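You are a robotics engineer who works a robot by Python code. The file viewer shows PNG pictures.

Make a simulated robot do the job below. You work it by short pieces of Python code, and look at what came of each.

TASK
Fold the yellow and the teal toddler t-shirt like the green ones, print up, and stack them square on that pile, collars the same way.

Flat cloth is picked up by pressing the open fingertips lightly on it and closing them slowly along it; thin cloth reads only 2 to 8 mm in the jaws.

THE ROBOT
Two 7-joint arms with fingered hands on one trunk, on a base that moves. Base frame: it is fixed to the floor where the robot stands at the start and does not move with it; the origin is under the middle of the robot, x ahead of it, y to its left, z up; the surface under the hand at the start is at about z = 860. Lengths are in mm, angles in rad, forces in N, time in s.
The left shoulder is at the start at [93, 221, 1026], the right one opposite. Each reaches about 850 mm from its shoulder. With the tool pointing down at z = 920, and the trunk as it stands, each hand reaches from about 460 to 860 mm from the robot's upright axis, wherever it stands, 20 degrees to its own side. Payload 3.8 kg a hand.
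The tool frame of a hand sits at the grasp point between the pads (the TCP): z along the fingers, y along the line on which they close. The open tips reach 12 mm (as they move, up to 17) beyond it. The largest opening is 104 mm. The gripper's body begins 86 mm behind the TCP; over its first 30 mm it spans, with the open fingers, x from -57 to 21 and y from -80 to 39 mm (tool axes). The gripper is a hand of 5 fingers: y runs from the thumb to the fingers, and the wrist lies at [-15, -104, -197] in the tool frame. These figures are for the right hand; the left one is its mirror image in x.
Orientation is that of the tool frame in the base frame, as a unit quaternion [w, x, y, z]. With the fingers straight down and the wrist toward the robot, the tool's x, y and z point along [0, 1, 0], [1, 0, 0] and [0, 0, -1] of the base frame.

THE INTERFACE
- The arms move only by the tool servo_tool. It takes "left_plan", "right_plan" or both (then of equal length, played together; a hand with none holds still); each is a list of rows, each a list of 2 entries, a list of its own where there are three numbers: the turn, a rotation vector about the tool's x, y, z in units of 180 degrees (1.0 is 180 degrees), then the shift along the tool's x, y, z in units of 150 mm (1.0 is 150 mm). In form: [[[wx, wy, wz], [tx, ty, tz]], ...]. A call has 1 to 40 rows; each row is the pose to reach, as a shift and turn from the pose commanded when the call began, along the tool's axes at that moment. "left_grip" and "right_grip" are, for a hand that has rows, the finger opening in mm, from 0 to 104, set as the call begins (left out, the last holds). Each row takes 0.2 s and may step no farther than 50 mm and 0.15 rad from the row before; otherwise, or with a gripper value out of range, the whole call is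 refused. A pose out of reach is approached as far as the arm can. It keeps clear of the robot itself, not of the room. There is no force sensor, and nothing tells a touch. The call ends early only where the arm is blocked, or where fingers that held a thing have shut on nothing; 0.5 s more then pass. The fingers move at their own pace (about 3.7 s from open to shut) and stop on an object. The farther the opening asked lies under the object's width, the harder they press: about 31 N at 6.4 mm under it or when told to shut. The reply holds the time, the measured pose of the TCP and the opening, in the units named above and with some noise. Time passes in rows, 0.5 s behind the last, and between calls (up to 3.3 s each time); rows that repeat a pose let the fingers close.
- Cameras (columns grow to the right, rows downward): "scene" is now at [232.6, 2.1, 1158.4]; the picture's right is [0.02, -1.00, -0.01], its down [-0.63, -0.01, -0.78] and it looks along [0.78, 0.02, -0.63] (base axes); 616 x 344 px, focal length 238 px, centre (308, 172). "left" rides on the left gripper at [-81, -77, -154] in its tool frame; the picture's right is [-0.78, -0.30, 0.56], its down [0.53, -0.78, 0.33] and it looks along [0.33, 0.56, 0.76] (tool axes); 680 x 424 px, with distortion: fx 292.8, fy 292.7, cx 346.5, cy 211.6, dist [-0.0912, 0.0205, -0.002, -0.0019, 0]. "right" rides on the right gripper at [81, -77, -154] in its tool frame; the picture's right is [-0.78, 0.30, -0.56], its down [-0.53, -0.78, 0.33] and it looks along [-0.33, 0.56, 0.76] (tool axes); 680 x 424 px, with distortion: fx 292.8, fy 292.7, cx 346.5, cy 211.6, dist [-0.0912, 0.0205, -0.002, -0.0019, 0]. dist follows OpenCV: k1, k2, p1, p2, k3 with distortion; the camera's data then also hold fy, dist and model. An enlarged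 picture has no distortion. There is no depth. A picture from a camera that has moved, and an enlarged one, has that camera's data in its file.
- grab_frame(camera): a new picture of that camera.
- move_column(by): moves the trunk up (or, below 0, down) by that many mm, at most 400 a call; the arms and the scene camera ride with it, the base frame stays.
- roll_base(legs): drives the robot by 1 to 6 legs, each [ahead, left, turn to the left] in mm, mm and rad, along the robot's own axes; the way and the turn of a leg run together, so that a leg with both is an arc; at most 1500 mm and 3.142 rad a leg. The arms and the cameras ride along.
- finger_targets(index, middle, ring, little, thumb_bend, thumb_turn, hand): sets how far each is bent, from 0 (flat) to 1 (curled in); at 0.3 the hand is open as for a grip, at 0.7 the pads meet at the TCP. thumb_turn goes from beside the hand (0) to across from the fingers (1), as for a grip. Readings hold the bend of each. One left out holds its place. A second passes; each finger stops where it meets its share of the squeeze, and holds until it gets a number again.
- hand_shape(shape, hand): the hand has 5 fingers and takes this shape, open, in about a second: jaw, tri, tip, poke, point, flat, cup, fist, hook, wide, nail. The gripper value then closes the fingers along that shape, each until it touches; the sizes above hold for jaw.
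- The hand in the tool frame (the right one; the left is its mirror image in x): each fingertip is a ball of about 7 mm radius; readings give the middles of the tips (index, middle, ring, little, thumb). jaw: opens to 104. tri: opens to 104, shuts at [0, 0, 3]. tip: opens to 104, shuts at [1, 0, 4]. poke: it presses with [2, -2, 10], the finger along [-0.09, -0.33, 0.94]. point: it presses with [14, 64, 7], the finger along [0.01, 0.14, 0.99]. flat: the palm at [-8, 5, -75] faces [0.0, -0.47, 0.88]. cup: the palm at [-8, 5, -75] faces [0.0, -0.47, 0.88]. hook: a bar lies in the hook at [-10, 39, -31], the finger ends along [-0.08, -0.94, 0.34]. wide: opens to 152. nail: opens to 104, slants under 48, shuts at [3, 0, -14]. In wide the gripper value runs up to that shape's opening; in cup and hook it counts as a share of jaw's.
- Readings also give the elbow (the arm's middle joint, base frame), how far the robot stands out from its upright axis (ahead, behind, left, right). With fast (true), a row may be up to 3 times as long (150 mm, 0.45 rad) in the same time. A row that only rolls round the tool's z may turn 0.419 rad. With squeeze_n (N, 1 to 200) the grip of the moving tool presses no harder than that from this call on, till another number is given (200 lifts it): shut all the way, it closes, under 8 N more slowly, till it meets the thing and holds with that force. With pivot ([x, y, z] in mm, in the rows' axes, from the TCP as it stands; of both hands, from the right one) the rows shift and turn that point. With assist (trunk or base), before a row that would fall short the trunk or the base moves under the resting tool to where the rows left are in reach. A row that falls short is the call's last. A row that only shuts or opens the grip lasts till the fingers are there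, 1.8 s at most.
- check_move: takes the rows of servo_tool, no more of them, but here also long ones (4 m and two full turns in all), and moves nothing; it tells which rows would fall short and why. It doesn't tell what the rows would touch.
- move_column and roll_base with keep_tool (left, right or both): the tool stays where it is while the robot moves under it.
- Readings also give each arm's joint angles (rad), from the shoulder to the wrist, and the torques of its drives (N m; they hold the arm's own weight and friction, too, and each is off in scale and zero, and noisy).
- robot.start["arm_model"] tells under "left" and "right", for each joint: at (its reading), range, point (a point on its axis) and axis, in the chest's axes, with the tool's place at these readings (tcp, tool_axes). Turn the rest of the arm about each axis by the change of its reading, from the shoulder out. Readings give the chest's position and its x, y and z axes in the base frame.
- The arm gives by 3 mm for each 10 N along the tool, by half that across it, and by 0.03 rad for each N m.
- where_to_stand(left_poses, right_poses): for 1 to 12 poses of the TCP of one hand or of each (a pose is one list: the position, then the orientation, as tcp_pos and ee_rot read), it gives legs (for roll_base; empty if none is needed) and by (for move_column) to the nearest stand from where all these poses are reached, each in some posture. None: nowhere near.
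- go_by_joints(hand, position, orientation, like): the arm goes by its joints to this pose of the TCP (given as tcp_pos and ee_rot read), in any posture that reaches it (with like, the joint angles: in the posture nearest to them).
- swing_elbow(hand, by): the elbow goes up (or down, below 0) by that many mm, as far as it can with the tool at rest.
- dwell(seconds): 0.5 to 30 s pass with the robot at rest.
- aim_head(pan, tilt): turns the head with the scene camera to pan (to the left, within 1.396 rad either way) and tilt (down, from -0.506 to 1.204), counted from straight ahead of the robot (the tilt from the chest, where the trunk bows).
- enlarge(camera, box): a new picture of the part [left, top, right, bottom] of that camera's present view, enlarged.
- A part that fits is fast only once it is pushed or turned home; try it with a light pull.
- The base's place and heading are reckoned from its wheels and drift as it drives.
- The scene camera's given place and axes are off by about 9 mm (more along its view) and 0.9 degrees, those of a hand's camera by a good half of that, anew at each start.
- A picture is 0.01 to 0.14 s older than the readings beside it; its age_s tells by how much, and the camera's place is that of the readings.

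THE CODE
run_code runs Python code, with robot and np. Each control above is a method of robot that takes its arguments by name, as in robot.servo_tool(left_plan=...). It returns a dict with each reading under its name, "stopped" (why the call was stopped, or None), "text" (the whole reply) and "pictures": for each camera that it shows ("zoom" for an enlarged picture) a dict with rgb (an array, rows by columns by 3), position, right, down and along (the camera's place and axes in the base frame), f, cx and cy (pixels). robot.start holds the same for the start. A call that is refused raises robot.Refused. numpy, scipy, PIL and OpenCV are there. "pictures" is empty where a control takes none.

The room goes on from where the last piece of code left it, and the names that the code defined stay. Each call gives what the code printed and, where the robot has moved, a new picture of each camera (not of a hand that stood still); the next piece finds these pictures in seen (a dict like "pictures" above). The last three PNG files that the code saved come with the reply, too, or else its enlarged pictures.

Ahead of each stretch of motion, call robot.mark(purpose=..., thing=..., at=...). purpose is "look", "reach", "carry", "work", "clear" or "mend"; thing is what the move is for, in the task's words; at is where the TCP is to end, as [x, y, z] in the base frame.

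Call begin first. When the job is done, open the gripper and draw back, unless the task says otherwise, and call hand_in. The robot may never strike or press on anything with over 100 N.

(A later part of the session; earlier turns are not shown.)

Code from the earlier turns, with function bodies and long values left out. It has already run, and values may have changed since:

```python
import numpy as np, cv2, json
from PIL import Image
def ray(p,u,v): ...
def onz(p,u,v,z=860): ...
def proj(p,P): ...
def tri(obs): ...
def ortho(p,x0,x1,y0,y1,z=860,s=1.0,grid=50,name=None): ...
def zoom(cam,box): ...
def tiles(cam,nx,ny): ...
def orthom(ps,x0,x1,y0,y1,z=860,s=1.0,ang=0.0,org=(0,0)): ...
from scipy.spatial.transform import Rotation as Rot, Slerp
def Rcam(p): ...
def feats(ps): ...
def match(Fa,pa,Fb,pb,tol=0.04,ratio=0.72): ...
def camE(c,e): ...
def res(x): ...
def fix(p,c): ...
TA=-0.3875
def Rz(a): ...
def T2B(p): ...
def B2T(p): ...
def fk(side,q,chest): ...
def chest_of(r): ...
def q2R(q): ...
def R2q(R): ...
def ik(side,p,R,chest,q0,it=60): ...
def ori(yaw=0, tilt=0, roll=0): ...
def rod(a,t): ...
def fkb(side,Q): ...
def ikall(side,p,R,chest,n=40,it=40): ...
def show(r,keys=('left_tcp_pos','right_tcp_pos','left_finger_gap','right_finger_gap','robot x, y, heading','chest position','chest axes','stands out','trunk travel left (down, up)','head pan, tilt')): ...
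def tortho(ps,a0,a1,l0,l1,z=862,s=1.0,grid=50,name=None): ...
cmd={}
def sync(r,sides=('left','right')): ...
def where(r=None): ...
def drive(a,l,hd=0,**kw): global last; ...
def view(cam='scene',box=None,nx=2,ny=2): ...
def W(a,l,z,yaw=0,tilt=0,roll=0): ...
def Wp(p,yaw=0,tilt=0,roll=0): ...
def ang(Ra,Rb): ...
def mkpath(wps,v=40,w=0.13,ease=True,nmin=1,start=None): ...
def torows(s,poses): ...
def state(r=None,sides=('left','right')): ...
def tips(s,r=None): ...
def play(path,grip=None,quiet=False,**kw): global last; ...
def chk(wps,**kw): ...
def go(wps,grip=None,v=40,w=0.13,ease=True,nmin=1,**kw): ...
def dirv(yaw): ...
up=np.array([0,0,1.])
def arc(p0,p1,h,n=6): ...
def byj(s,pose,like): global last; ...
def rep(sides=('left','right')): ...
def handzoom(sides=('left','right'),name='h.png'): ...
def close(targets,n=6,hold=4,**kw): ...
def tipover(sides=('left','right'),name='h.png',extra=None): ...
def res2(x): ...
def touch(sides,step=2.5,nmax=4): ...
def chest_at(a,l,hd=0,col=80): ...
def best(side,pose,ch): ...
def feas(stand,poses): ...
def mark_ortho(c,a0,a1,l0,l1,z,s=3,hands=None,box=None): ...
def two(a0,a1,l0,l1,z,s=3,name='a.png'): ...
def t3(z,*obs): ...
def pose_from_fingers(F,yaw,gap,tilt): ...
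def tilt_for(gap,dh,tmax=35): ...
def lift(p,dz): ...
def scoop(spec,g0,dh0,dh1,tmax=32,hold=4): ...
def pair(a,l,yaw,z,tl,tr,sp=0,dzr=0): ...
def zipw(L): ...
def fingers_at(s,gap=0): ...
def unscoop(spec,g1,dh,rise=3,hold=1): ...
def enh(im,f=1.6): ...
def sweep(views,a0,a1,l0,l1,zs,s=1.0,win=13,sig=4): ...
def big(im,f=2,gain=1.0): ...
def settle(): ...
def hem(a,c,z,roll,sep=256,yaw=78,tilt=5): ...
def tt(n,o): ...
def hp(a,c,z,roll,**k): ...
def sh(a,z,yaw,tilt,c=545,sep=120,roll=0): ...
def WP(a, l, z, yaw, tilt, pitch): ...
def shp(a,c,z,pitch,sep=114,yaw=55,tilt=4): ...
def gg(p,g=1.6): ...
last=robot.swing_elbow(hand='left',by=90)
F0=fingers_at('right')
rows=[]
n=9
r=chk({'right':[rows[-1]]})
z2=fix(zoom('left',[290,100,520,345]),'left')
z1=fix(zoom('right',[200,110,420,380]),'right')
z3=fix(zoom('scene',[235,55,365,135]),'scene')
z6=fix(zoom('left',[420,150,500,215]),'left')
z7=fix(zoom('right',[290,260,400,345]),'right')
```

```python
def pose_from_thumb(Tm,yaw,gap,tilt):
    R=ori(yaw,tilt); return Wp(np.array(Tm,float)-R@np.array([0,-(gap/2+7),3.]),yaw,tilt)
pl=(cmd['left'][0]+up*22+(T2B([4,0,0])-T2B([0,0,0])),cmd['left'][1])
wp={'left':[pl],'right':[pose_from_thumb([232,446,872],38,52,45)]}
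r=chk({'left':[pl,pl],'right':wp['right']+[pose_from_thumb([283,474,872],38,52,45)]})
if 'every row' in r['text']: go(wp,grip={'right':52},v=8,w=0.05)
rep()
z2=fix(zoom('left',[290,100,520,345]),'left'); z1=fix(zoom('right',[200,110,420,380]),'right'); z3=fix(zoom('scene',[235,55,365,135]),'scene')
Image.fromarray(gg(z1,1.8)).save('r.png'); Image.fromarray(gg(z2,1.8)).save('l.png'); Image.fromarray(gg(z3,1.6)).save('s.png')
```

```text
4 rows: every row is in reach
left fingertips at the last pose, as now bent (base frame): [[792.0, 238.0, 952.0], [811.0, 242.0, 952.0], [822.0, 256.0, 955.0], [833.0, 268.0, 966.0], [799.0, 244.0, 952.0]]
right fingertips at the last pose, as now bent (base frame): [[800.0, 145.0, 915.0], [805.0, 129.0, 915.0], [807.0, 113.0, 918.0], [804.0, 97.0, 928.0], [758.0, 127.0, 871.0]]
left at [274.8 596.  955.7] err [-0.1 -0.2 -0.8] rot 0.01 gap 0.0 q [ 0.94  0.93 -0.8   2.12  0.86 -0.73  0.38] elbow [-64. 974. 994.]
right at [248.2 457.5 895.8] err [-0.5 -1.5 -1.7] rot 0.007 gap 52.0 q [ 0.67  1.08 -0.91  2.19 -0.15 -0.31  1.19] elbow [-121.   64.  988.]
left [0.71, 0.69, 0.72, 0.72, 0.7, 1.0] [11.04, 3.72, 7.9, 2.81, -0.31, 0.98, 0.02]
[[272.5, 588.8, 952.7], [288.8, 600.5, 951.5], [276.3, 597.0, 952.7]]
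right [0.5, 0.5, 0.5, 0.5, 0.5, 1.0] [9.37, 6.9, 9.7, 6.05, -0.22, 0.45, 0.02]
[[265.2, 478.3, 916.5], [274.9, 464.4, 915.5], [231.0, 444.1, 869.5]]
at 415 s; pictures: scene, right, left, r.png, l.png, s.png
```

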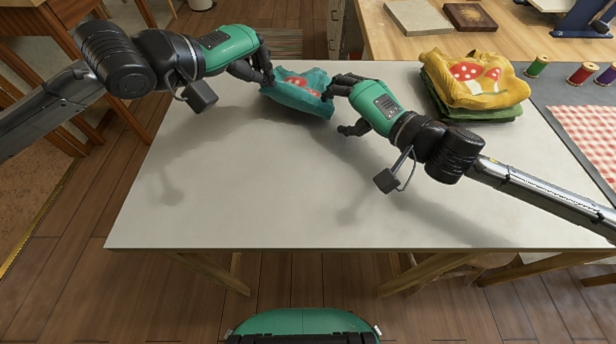

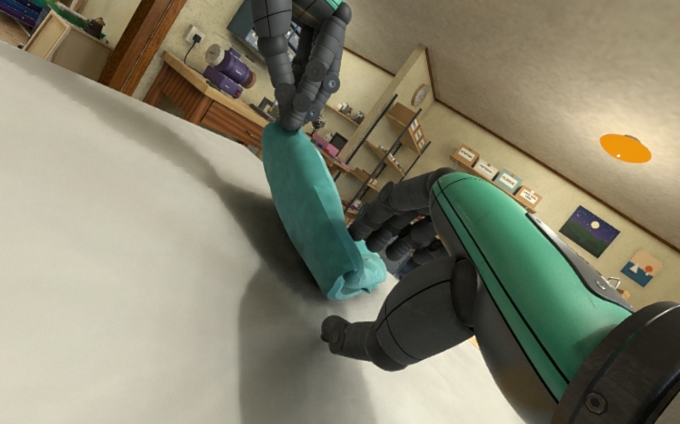

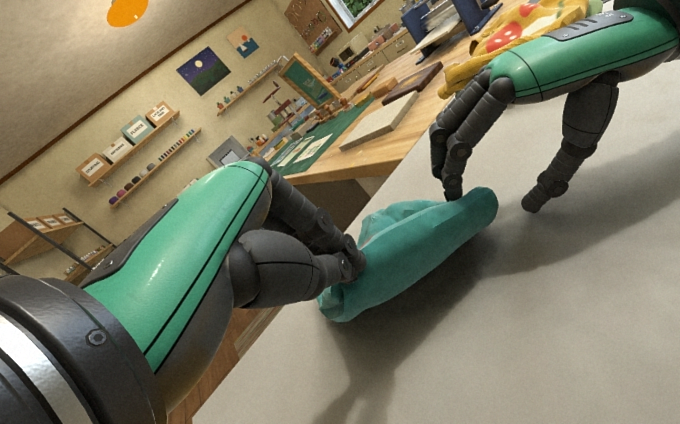

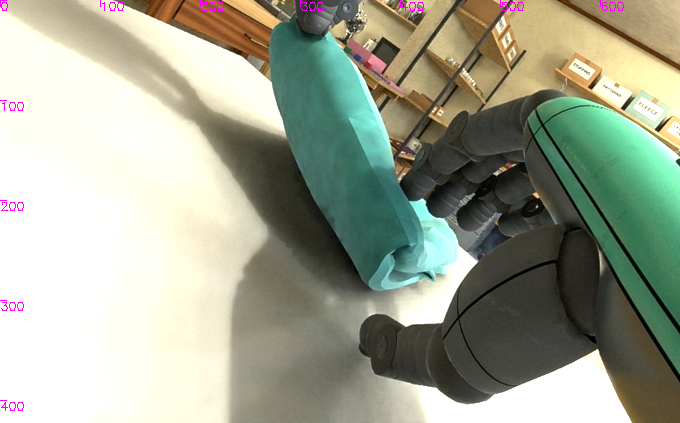

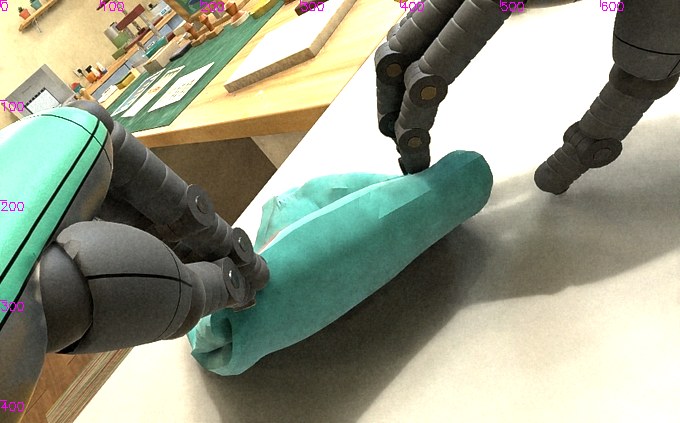

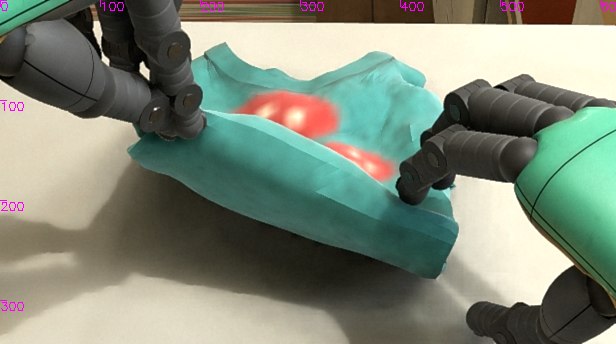

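```python
def tb(n,o,b=np.zeros(3)):
    P,e=tri(o); P=B2T(P)-b; print(n,np.round(P),e); return P
b=tb('thumb',[(z2,550,178),(z3,482,317),(z1,378,337)])-tips('right')[4]; print(b)
tb('index',[(z2,413,165),(z3,410,193),(z1,414,187)],b); print(tips('right')[0])
tb('corner low',[(z1,378,290),(z3,435,279)],b)
tb('corner low',[(z1,378,290),(z3,435,279),(z2,483,208)],b)
tb('corner top',[(z1,412,246),(z3,458,225),(z2,478,153)],b)
# lower silhouette of the fold in the right camera, cut with the planes a = 262 and 275
for u,v in [(365,283),(340,240),(315,205),(295,160)]:
    o,d=ray(z1,u,v); o=B2T(o); d=Rz(-TA)@d
    print((u,v),[np.round(o+d*(aa-o[0])/d[0]).tolist() for aa in (265,280,295)])
```

```text
thumb [247. 447. 858.] [1.0, 0.7, 1.4]
[ 16.443   2.404 -11.336]
index [264. 482. 922.] [2.6, 2.4, 4.1]
[265.186 478.301 916.541]
corner low [259. 464. 871.] [3.6, 3.6]
corner low [260. 464. 869.] [5.3, 2.1, 3.3]
corner top [250. 459. 906.] [0.4, 4.0, 3.6]
(365, 283) [[265.0, 468.0, 865.0], [280.0, 471.0, 858.0], [295.0, 474.0, 851.0]]
(340, 240) [[265.0, 492.0, 872.0], [280.0, 497.0, 865.0], [295.0, 501.0, 859.0]]
(315, 205) [[265.0, 514.0, 876.0], [280.0, 521.0, 870.0], [295.0, 527.0, 864.0]]
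(295, 160) [[265.0, 539.0, 886.0], [280.0, 547.0, 881.0], [295.0, 555.0, 876.0]]
at 415 s; pictures: none, as the robot has not moved
```

```python
wp={'right':[pose_from_thumb([228,465,872.5],32,66,45),pose_from_thumb([238,490,872],26,80,45),pose_from_thumb([262,493,872],26,80,45),pose_from_thumb([288,492,873],26,80,45)]}
r=chk(wp)
if 'every row' in r['text']: go(wp,grip={'right':80},v=9,w=0.05)
rep()
z2=fix(zoom('left',[290,100,520,345]),'left'); z1=fix(zoom('right',[200,110,420,380]),'right'); z3=fix(zoom('scene',[235,55,365,135]),'scene')
Image.fromarray(gg(z1,1.8)).save('r.png'); Image.fromarray(gg(z2,1.8)).save('l.png'); Image.fromarray(gg(z3,1.6)).save('s.png')
```

```text
5 rows: every row is in reach
right fingertips at the last pose, as now bent (base frame): [[826.0, 151.0, 927.0], [827.0, 134.0, 927.0], [826.0, 118.0, 931.0], [819.0, 103.0, 940.0], [778.0, 142.0, 881.0]]
right at [314.8 505.3 906.1] err [-1.2 -0.3 -2.3] rot 0.006 gap 79.3 q [ 0.82  0.75 -0.99  2.02 -0.17 -0.64  1.12] elbow [-60. 131. 944.]
left [0.71, 0.69, 0.72, 0.72, 0.7, 1.0] [11.54, 3.17, 7.93, 2.78, -0.19, 1.04, 0.01]
[[272.6, 589.0, 952.4], [288.8, 600.6, 951.2], [276.4, 597.1, 952.4]]
right [0.39, 0.39, 0.39, 0.42, 0.4, 0.99] [11.3, 3.41, 10.74, 6.81, -0.65, 0.6, 0.03]
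[[344.7, 526.7, 936.1], [352.3, 511.3, 936.4], [285.5, 491.5, 870.0]]
at 420 s; pictures: scene, right, r.png, l.png, s.png
```

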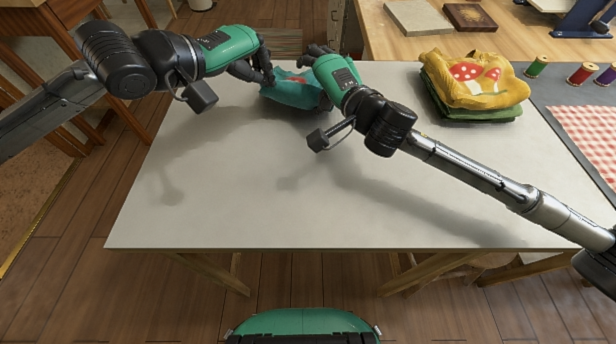

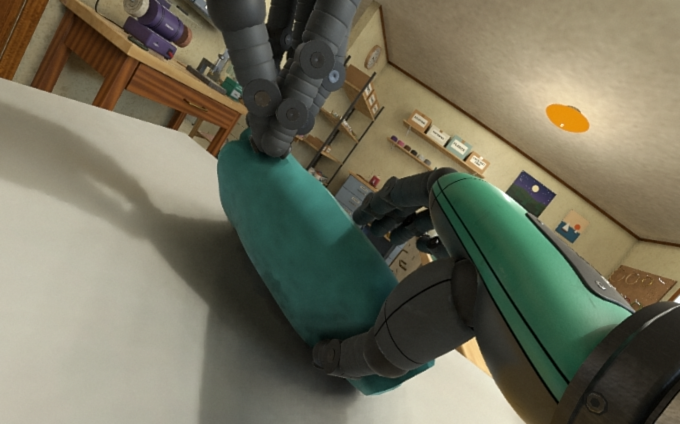

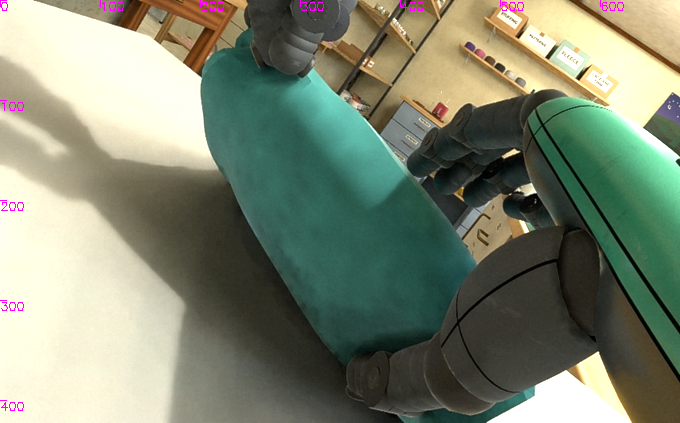

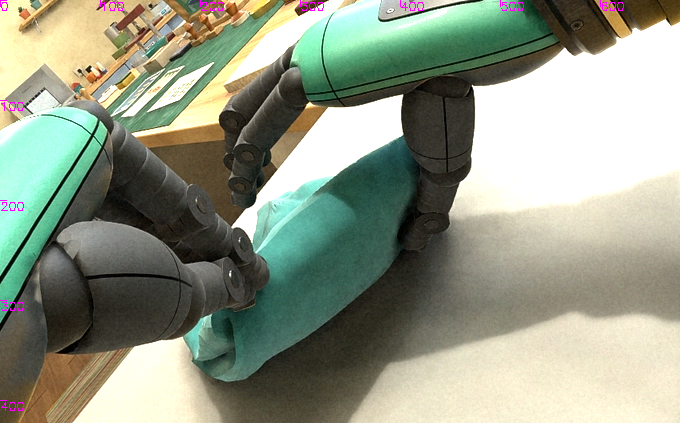

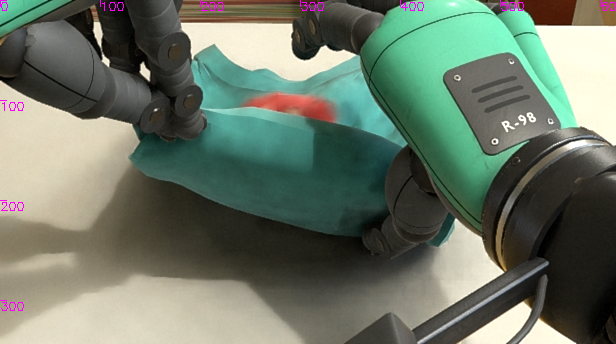

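```python
rows=[]; n=15
for i in range(1,n+5):
    f=min(1,i/n); g=80*(1-f)
    Tm=np.array([288,492,873.])+np.array([11,-4,0])*min(1,f*1.6)+np.array([0,0,4])*max(0,(f-0.6)/0.4)
    rows.append(pose_from_thumb(Tm,26+6*f,g,45-3*f))
r=chk({'right':[rows[7],rows[-1]]})
if 'every row' in r['text']: play({'right':rows},grip=0)
rep(); print(last['right_fingertips'])
z2=fix(zoom('left',[290,100,520,345]),'left'); z1=fix(zoom('right',[200,110,420,380]),'right'); z3=fix(zoom('scene',[235,55,365,135]),'scene')
Image.fromarray(gg(z1,1.8)).save('r.png'); Image.fromarray(gg(z2,1.8)).save('l.png'); Image.fromarray(gg(z3,1.6)).save('s.png')
```

```text
3 rows: every row is in reach
right fingertips at the last pose, as now bent (base frame): [[817.0, 147.0, 911.0], [820.0, 130.0, 911.0], [820.0, 114.0, 914.0], [812.0, 97.0, 922.0], [747.0, 128.0, 848.0]]
right at [300.9 488.4 882.5] err [-0.9 -1.3 -1.4] rot 0.007 gap 0.0 q [ 0.84  0.86 -1.03  2.02 -0.06 -0.49  1.08] elbow [-72. 105. 962.]
left [0.71, 0.69, 0.72, 0.72, 0.7, 1.0] [11.56, 3.83, 8.48, 2.71, -0.33, 1.07, 0.0]
[[272.5, 588.6, 952.3], [288.8, 600.3, 951.1], [276.3, 596.8, 952.3]]
right [0.68, 0.7, 0.71, 0.46, 0.69, 1.0] [9.96, 5.2, 8.98, 5.56, -0.43, 0.34, -0.1]
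[[302.5, 497.6, 880.9], [312.0, 485.1, 880.4], [293.7, 484.3, 869.2]]
[[7.0, 3.6, 5.3], [-8.7, 4.4, 6.7], [-27.5, 1.0, 0.6], [-43.4, 39.5, -11.7], [0.3, -15.0, 4.4]]
at 426 s; pictures: scene, right, r.png, l.png, s.png
```

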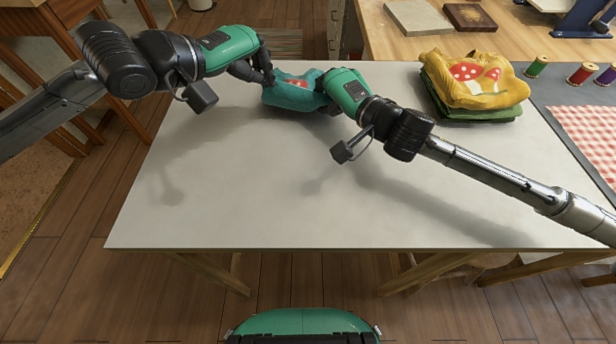

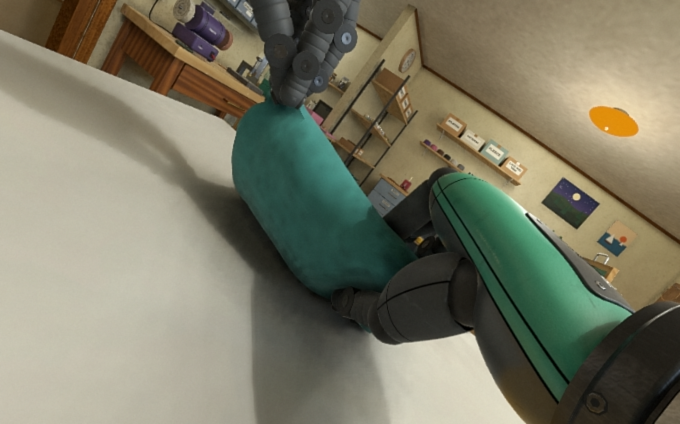

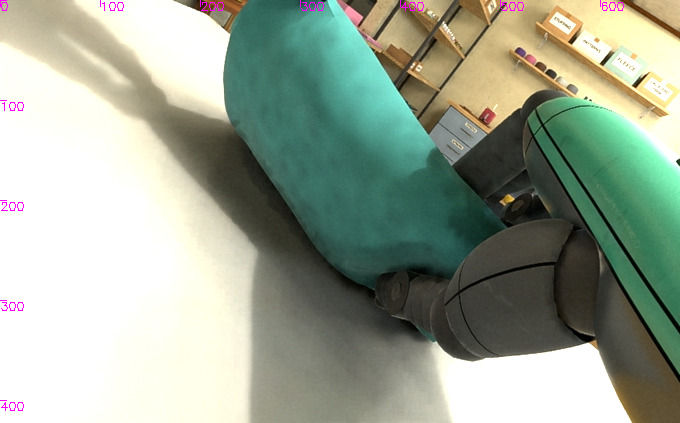

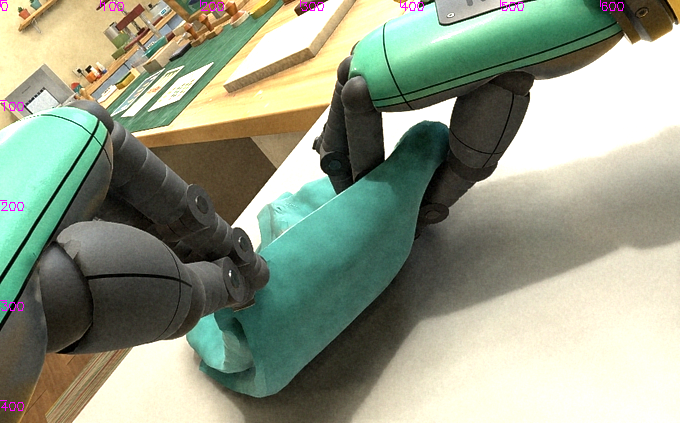

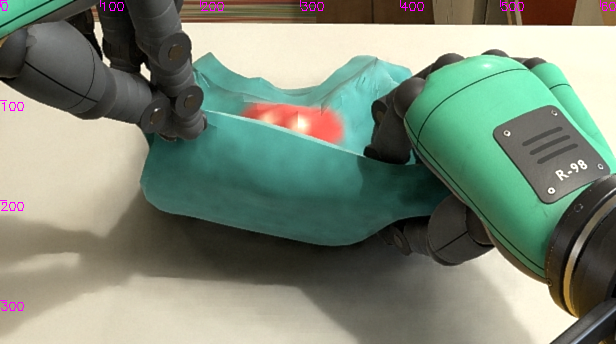

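```python
pl=(cmd['left'][0]-up*18,cmd['left'][1])
wp={'left':[pl],'right':[W(303,488,925,32,50,0)]}
r=chk(wp)
if 'every row' in r['text']:
    go(wp,v=12,w=0.05)
    F0=fingers_at('left'); print(F0)
    rows=[]; n=11
    for i in range(1,n+3):
        f=min(1,i/n); g=62*f
        rows.append(pose_from_fingers(F0+np.array([-14,4,10])*f,-40+6*f,g,30+17*f))
    r=chk({'left':[rows[5],rows[-1]]})
    if 'every row' in r['text']: play({'left':rows},grip=62)
rep()
z2=fix(zoom('left',[280,120,520,380]),'left'); z1=fix(zoom('right',[180,100,420,360]),'right'); z3=fix(zoom('scene',[235,55,365,135]),'scene')
Image.fromarray(gg(z1,1.8)).save('r.png'); Image.fromarray(gg(z2,1.8)).save('l.png'); Image.fromarray(gg(z3,1.6)).save('s.png')
```

```text
3 rows: every row is in reach
left fingertips at the last pose, as now bent (base frame): [[792.0, 238.0, 934.0], [811.0, 242.0, 934.0], [822.0, 256.0, 937.0], [833.0, 268.0, 948.0], [799.0, 244.0, 934.0]]
right fingertips at the last pose, as now bent (base frame): [[786.0, 140.0, 923.0], [790.0, 126.0, 923.0], [787.0, 105.0, 924.0], [804.0, 93.0, 960.0], [775.0, 131.0, 909.0]]
left at [275.  596.2 937.4] err [ 0.2  0.  -1.1] rot 0.009 gap 0.0 q [ 0.9   0.93 -0.82  2.11  0.82 -0.7   0.38] elbow [-69. 974. 988.]
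right at [301.7 487.4 923.9] err [-1.3 -0.6 -1.1] rot 0.008 gap 0.0 q [ 0.73  0.85 -0.9   2.06 -0.2  -0.43  1.14] elbow [-85. 106. 950.]
[281.  591.  938.5]
4 rows: every row is in reach
left fingertips at the last pose, as now bent (base frame): [[770.0, 262.0, 920.0], [788.0, 269.0, 921.0], [797.0, 285.0, 922.0], [805.0, 300.0, 931.0], [776.0, 269.0, 919.0]]
left at [243.  611.1 922.3] err [-0.1  0.  -1.1] rot 0.009 gap 60.3 q [ 0.32  0.91 -0.5   2.27  0.2  -0.4   0.67] elbow [-157.  974.  933.]
left [0.46, 0.46, 0.46, 0.46, 0.48, 1.0] [8.17, 4.67, 5.67, 4.7, -0.15, 0.82, 0.0]
[[263.9, 589.5, 947.5], [272.3, 604.0, 947.1], [223.1, 625.1, 892.2]]
right [0.68, 0.69, 0.71, 0.49, 0.68, 1.0] [10.27, 4.66, 10.41, 6.7, -0.48, 0.65, 0.01]
[[303.5, 496.6, 922.9], [313.3, 485.4, 923.8], [297.4, 482.7, 910.1]]
at 430 s; pictures: scene, right, left, r.png, l.png, s.png
```

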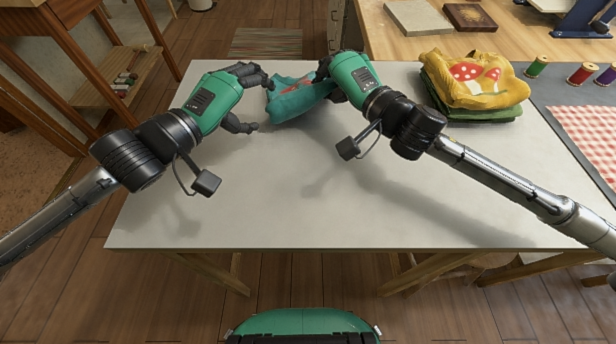

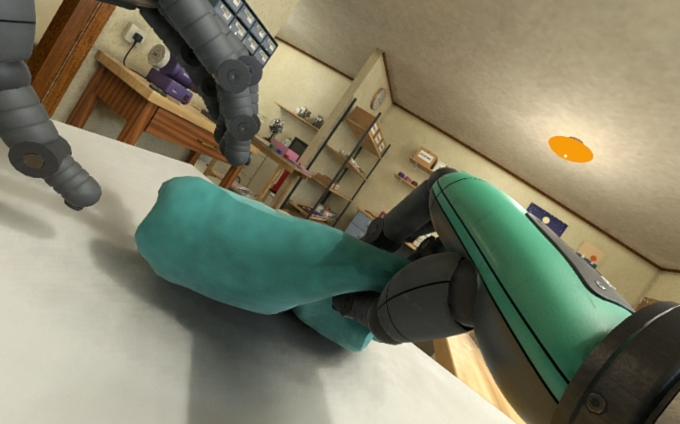

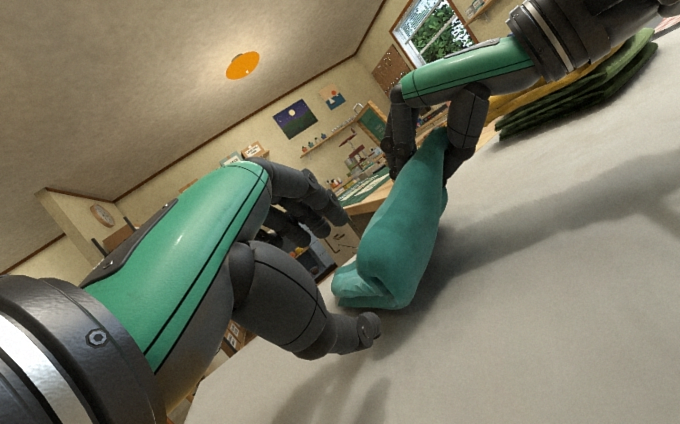

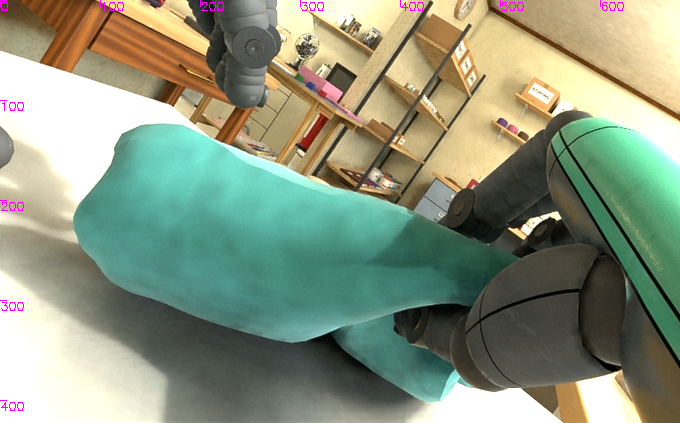

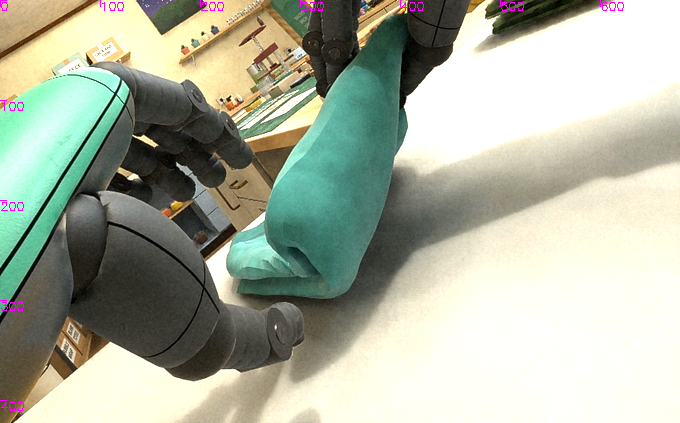

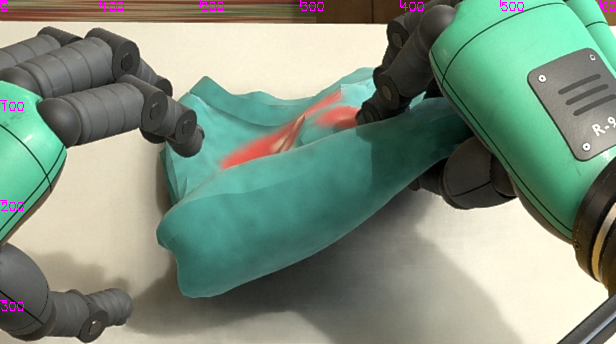

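```python
R0p=fix(robot.grab_frame(camera='right')['pictures']['right'],'right')
b=tb('thumb',[(z2,291,316),(z3,114,306),(R0p,84,192)])-tips('left')[4]; print(b)
b2=tb('index',[(z2,239,155),(z3,190,142),(z1,246,90)])-tips('left')[0]; print(b2)
b=(b+b2)/2
tb('corner low',[(z2,340,297),(z3,185,296),(z1,80,240)],b)
tb('corner top',[(z2,266,215),(z3,160,225),(z1,135,128)],b)
for u,v in [(345,292),(360,262),(378,215),(392,170)]:
    o,d=ray(z2,u,v); o=B2T(o); d=Rz(-TA)@d
    print((u,v),[np.round(o+d*(aa-o[0])/d[0]).tolist() for aa in (250,265,280,295)])
```

```text
thumb [224. 621. 889.] [1.4, 1.2, 2.5]
[ 1.347 -3.94  -3.598]
index [269. 586. 946.] [2.3, 2.7, 0.7]
[ 5.431 -3.704 -1.7  ]
corner low [248. 599. 870.] [1.0, 2.2, 1.4]
corner top [244. 603. 920.] [3.3, 0.7, 3.0]
(345, 292) [[250.0, 592.0, 867.0], [265.0, 589.0, 859.0], [280.0, 585.0, 851.0], [295.0, 581.0, 842.0]]
(360, 262) [[250.0, 577.0, 873.0], [265.0, 573.0, 865.0], [280.0, 568.0, 857.0], [295.0, 563.0, 849.0]]
(378, 215) [[250.0, 556.0, 883.0], [265.0, 549.0, 876.0], [280.0, 543.0, 869.0], [295.0, 537.0, 862.0]]
(392, 170) [[250.0, 536.0, 895.0], [265.0, 528.0, 889.0], [280.0, 520.0, 883.0], [295.0, 512.0, 877.0]]
at 430 s; pictures: none, as the robot has not moved
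```

```python
Rr_=Rz(TA)@Rot.from_rotvec([np.radians(14),0,0]).as_matrix()@ori(32,50,0)
pr=(T2B([307,488,942]),Rr_)
wp={'left':[pose_from_thumb([226,598,874],-30,78,46)],'right':[pr]}
r=chk({'left':wp['left']+[pose_from_thumb([290,585,876],-30,78,46)],'right':[pr,pr]})
if 'every row' in r['text']: go(wp,grip={'left':78},v=9,w=0.05)
rep()
z2=fix(zoom('left',[280,120,520,380]),'left'); z1=fix(zoom('right',[60,100,420,380]),'right'); z3=fix(zoom('scene',[235,55,365,135]),'scene')
Image.fromarray(gg(z1,1.8)).save('r.png'); Image.fromarray(gg(z2,1.8)).save('l.png'); Image.fromarray(gg(z3,1.6)).save('s.png')
```

```text
6 rows: every row is in reach
left fingertips at the last pose, as now bent (base frame): [[838.0, 177.0, 934.0], [852.0, 187.0, 934.0], [863.0, 199.0, 937.0], [871.0, 214.0, 947.0], [810.0, 223.0, 880.0]]
right fingertips at the last pose, as now bent (base frame): [[790.0, 139.0, 942.0], [795.0, 124.0, 941.0], [791.0, 104.0, 935.0], [803.0, 84.0, 968.0], [781.0, 132.0, 927.0]]
left at [252.2 583.2 907.7] err [ 0.4  0.1 -1.5] rot 0.009 gap 75.9 q [ 0.34  0.72 -0.56  2.24  0.05 -0.53  0.66] elbow [-149.  934.  895.]
right at [305.9 487.5 940. ] err [-1.1 -0.5 -2. ] rot 0.006 gap 0.0 q [ 0.55  0.74 -0.7   2.03 -0.37 -0.29  1.36] elbow [-108.  127.  914.]
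left [0.4, 0.4, 0.4, 0.42, 0.41, 0.99] [7.9, 3.67, 5.52, 5.94, -0.27, 1.0, 0.0]
[[279.3, 560.5, 937.8], [288.1, 575.5, 938.2], [225.8, 597.7, 871.2]]
right [0.68, 0.69, 0.71, 0.49, 0.68, 1.0] [11.11, 5.56, 9.06, 7.78, -0.25, 0.61, -0.02]
[[307.5, 496.7, 941.6], [317.3, 485.6, 939.8], [301.4, 486.3, 925.8]]
at 433 s; pictures: scene, right, left, r.png, l.png, s.png
```

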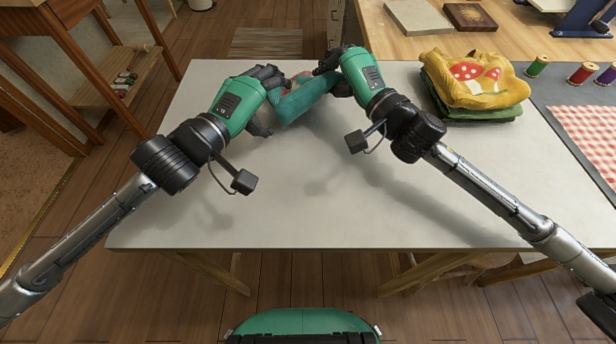

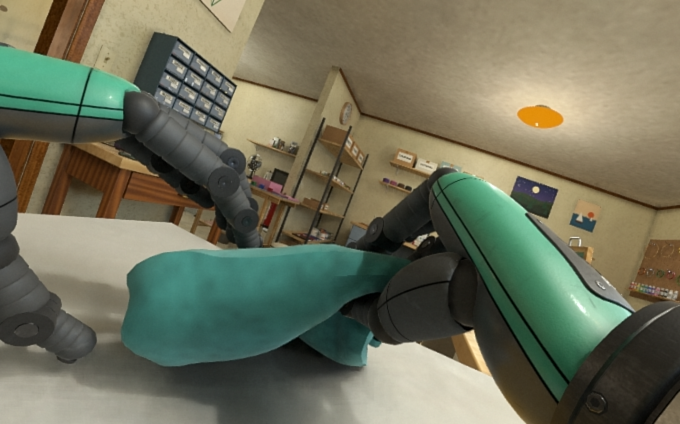

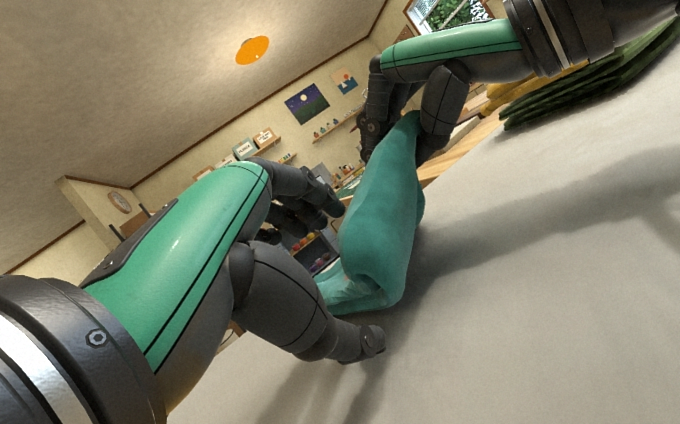

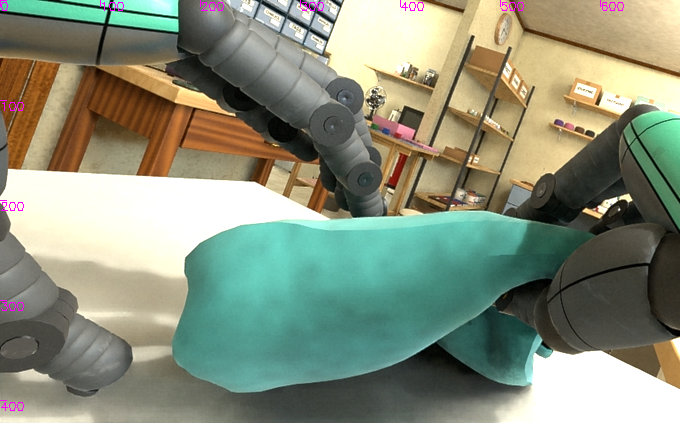

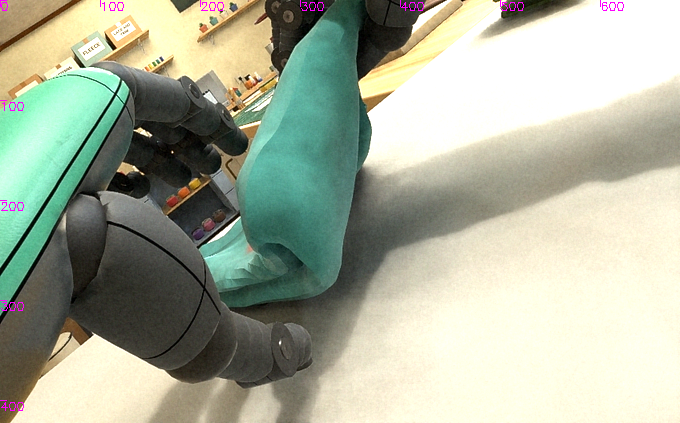

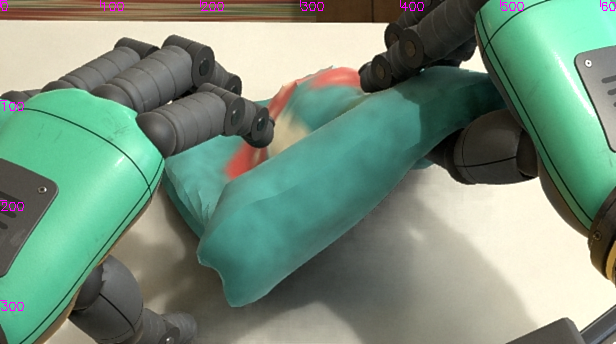

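```python
b=tb('thumb',[(z2,296,348),(z3,174,333),(z1,103,362)])-tips('left')[4]; print(b)
tb('corner low',[(z2,325,293),(z3,236,306),(z1,190,375)],b)
tb('corner top',[(z2,245,225),(z3,199,255),(z1,187,258)],b)
for u,v in [(325,293),(338,270),(348,225),(355,175)]:
    o,d=ray(z2,u,v); o=B2T(o); d=Rz(-TA)@d
    print((u,v),[np.round(o+d*(aa-o[0])/d[0]).tolist() for aa in (250,265,280,295)])
```

```text
thumb [230. 598. 865.] [1.6, 0.9, 2.1]
[ 4.274  0.08  -6.348]
corner low [239. 572. 874.] [3.1, 4.5, 3.1]
corner top [227. 582. 919.] [4.2, 2.0, 3.8]
(325, 293) [[250.0, 574.0, 864.0], [265.0, 572.0, 856.0], [280.0, 570.0, 849.0], [295.0, 569.0, 841.0]]
(338, 270) [[250.0, 563.0, 868.0], [265.0, 561.0, 861.0], [280.0, 558.0, 853.0], [295.0, 555.0, 845.0]]
(348, 225) [[250.0, 547.0, 881.0], [265.0, 543.0, 874.0], [280.0, 539.0, 867.0], [295.0, 535.0, 861.0]]
(355, 175) [[250.0, 531.0, 896.0], [265.0, 525.0, 891.0], [280.0, 520.0, 885.0], [295.0, 515.0, 880.0]]
at 433 s; pictures: none, as the robot has not moved
```

```python
pr=W(303,488,925,32,50,0)
wp={'left':[pose_from_thumb([222,580,874],-27,78,46),pose_from_thumb([232,566,873.5],-26,78,46),pose_from_thumb([262,567,874],-26,78,46),pose_from_thumb([288,572,880],-26,78,46)],'right':[pr,pr,pr,pr]}
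r=chk(wp)
if 'every row' in r['text']: go(wp,v=10,w=0.06)
rep()
z2=fix(zoom('left',[280,120,520,380]),'left'); z1=fix(zoom('right',[60,100,420,380]),'right'); z3=fix(zoom('scene',[235,55,365,135]),'scene')
Image.fromarray(gg(z1,1.8)).save('r.png'); Image.fromarray(gg(z2,1.8)).save('l.png'); Image.fromarray(gg(z3,1.6)).save('s.png')
```

```text
6 rows: every row is in reach
left fingertips at the last pose, as now bent (base frame): [[839.0, 164.0, 944.0], [851.0, 175.0, 944.0], [862.0, 187.0, 947.0], [866.0, 205.0, 955.0], [800.0, 216.0, 878.0]]
right fingertips at the last pose, as now bent (base frame): [[786.0, 140.0, 923.0], [791.0, 126.0, 924.0], [787.0, 105.0, 924.0], [802.0, 92.0, 959.0], [775.0, 130.0, 910.0]]
left at [314.7 559.  913.9] err [-0.1  0.  -1.3] rot 0.011 gap 79.8 q [ 0.52  0.52 -0.62  2.03  0.03 -0.61  0.6 ] elbow [-101.  883.  879.]
right at [302.2 487.5 923.5] err [-0.8 -0.5 -1.5] rot 0.006 gap 0.0 q [ 0.76  0.86 -0.92  2.06 -0.22 -0.43  1.18] elbow [-83. 104. 954.]
left [0.4, 0.4, 0.4, 0.42, 0.38, 0.99] [10.25, 0.71, 5.13, 5.87, -0.43, 0.9, 0.03]
[[343.5, 538.4, 943.9], [351.2, 554.0, 944.3], [287.7, 571.0, 877.7]]
right [0.68, 0.69, 0.71, 0.49, 0.68, 1.0] [10.74, 4.57, 9.48, 6.91, -0.42, 0.6, -0.01]
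[[303.8, 496.8, 922.8], [313.6, 485.6, 923.7], [297.7, 483.0, 910.0]]
at 437 s; pictures: scene, right, left, r.png, l.png, s.png
```

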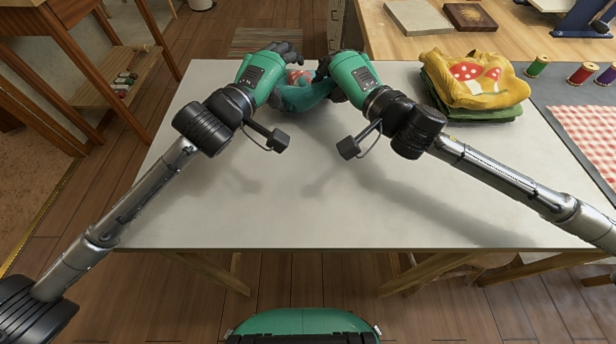

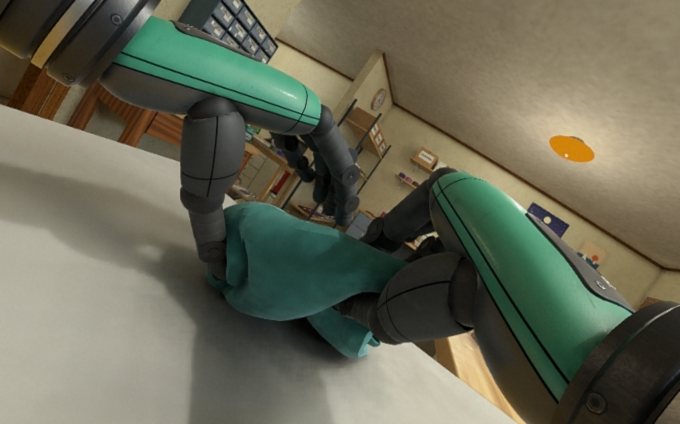

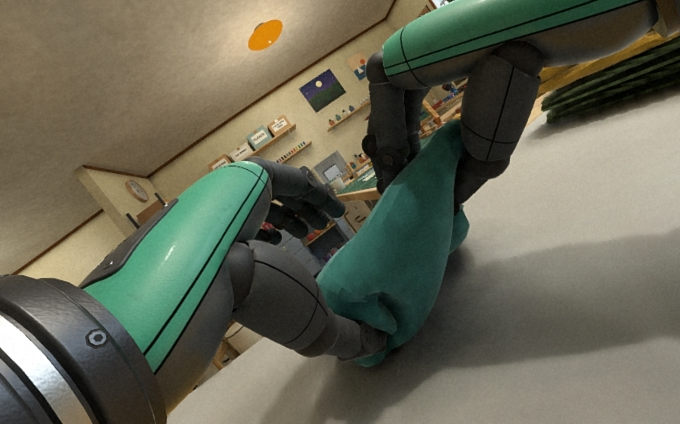

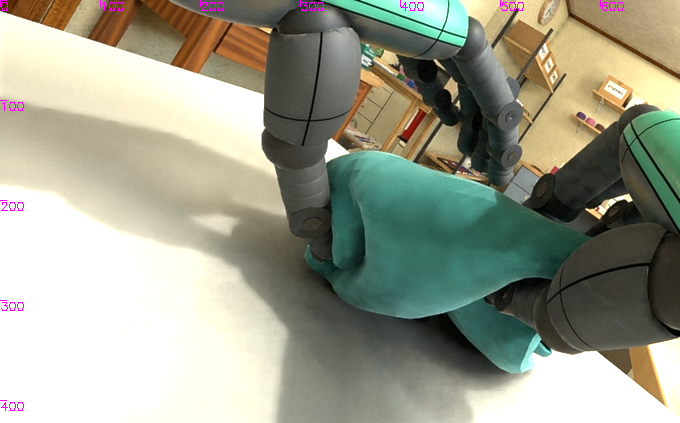

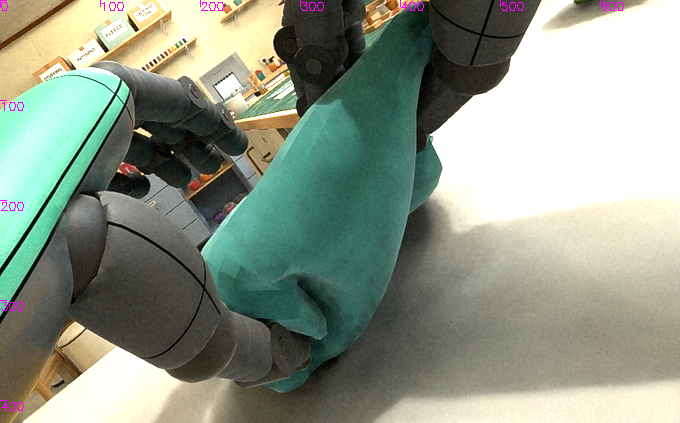

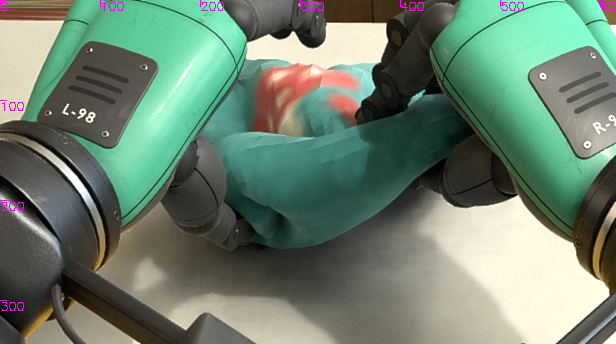

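```python
last=robot.swing_elbow(hand='left',by=90); state(sides=['left'])
wp={'left':[pose_from_thumb([258,585,880],-28,78,45),pose_from_thumb([225,605,880],-30,78,44)],'right':[W(302,488,910,32,48,0),W(300,488,888,32,45,0)]}
r=chk(wp)
if 'every row' in r['text']: go(wp,v=14,w=0.06)
rep()
z2=fix(zoom('left',[280,120,520,380]),'left'); z1=fix(zoom('right',[60,100,420,380]),'right'); z3=fix(zoom('scene',[235,55,365,135]),'scene')
Image.fromarray(gg(z1,1.8)).save('r.png'); Image.fromarray(gg(z2,1.8)).save('l.png'); Image.fromarray(gg(z3,1.6)).save('s.png')
```

```text
left at [314.8 559.3 913.9] err [ 0.   0.4 -1.3] rot 0.001 gap 79.3 q [ 0.94  0.8  -1.11  2.03 -0.25 -0.65  1.28] elbow [-49. 944. 966.]
4 rows: every row is in reach
left fingertips at the last pose, as now bent (base frame): [[791.0, 214.0, 942.0], [804.0, 224.0, 942.0], [815.0, 236.0, 945.0], [821.0, 253.0, 953.0], [754.0, 271.0, 878.0]]
right fingertips at the last pose, as now bent (base frame): [[783.0, 141.0, 886.0], [788.0, 127.0, 886.0], [784.0, 106.0, 886.0], [802.0, 94.0, 920.0], [771.0, 131.0, 874.0]]
left at [251.2 589.5 912.9] err [-0.7  0.  -1.2] rot 0.005 gap 79.3 q [ 0.83  1.03 -1.07  2.26 -0.23 -0.6   1.31] elbow [-96. 991. 991.]
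right at [298.5 486.9 887.2] err [-1.5 -1.1 -0.8] rot 0.004 gap 0.0 q [ 0.76  0.86 -0.98  2.03 -0.18 -0.44  1.15] elbow [-83. 106. 953.]
left [0.4, 0.4, 0.4, 0.42, 0.39, 0.99] [9.51, 3.95, 7.31, 3.69, -0.58, 0.3, 0.03]
[[279.2, 566.6, 941.9], [287.9, 581.7, 942.4], [224.1, 605.9, 878.4]]
right [0.69, 0.69, 0.71, 0.49, 0.68, 1.0] [10.28, 4.53, 9.36, 6.78, -0.43, 0.49, 0.02]
[[300.1, 496.1, 886.0], [309.9, 485.0, 886.7], [293.1, 481.7, 874.2]]
at 442 s; pictures: scene, right, left, r.png, l.png, s.png
```

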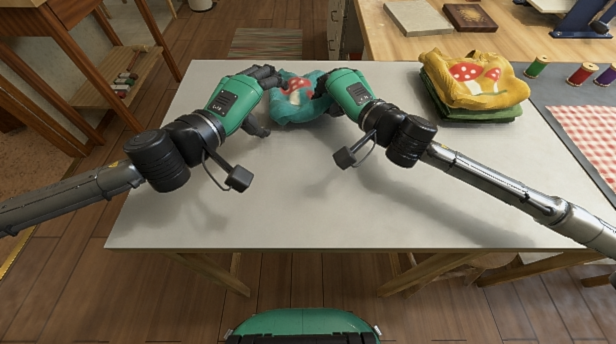

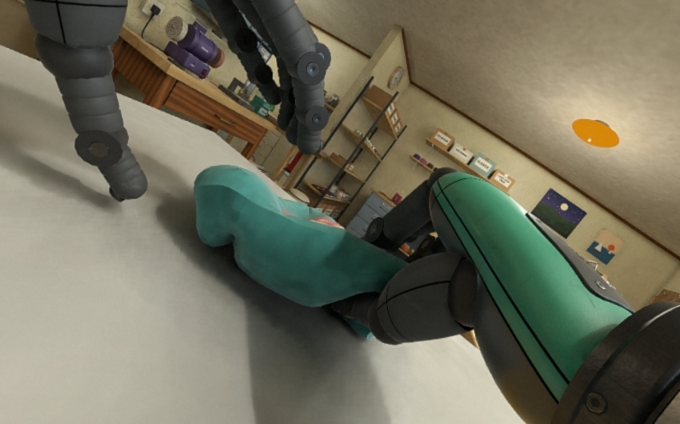

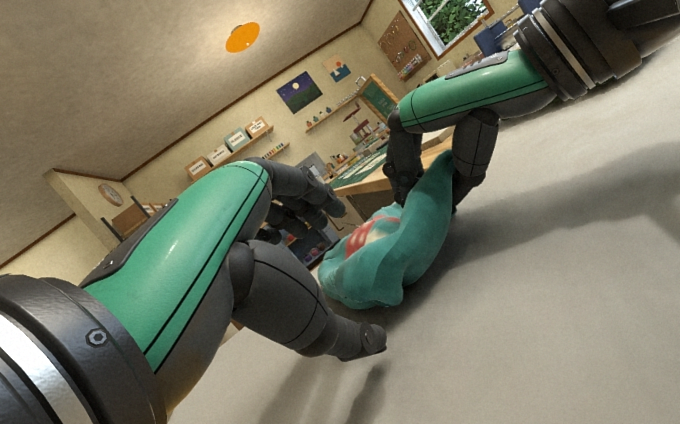

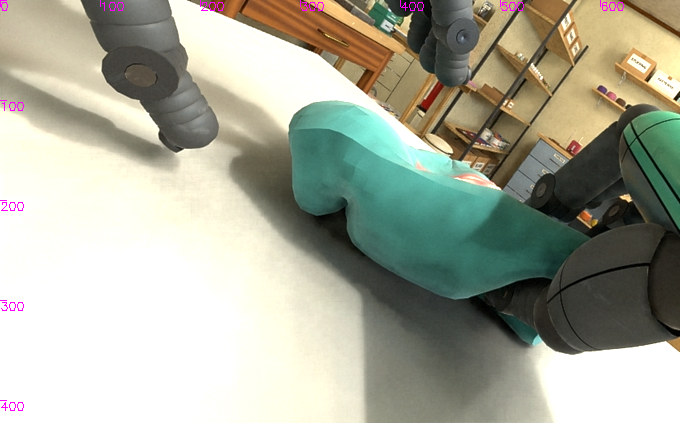

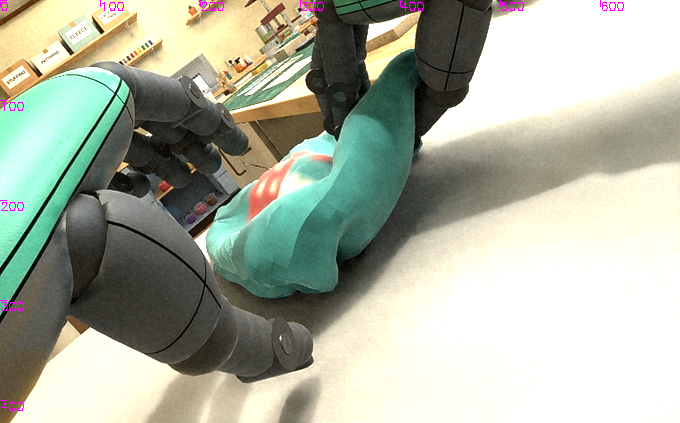

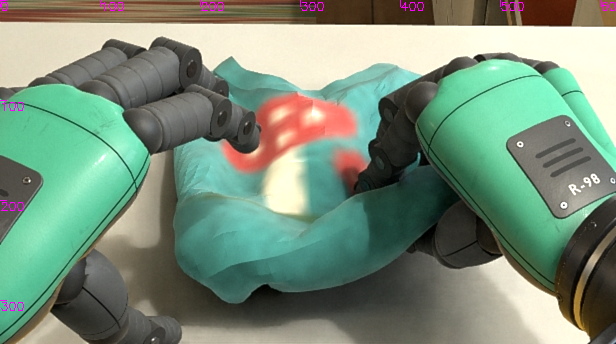

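```python
b=tb('thumb',[(z2,296,348),(z3,165,335),(z1,193,125)])-tips('left')[4]; print(b)
tb('corner low',[(z2,333,290),(z3,237,302),(z1,305,210)],b)
tb('corner top',[(z2,300,245),(z3,195,262),(z1,295,122)],b)
tb('notch',[(z2,338,262),(z3,268,285),(z1,345,198)],b)
tb('side low',[(z2,280,297),(z3,180,258)],b)
V=view(box=[220,40,400,160]); tortho(V,180,500,420,660,z=885,s=3,name='t.png')
z4=fix(zoom('left',[310,220,440,330]),'left'); Image.fromarray(gg(z4,2.0)).save('l.png')
```

```text
thumb [227. 603. 870.] [3.3, 2.5, 1.6]
[ 2.679 -2.708 -8.572]
corner low [266. 575. 859.] [4.5, 2.9, 2.1]
corner top [242. 584. 901.] [4.4, 5.2, 5.0]
notch [266. 562. 872.] [5.1, 6.3, 2.3]
side low [280. 600. 874.] [0.9, 0.9]
at 442 s; pictures: t.png, l.png
```

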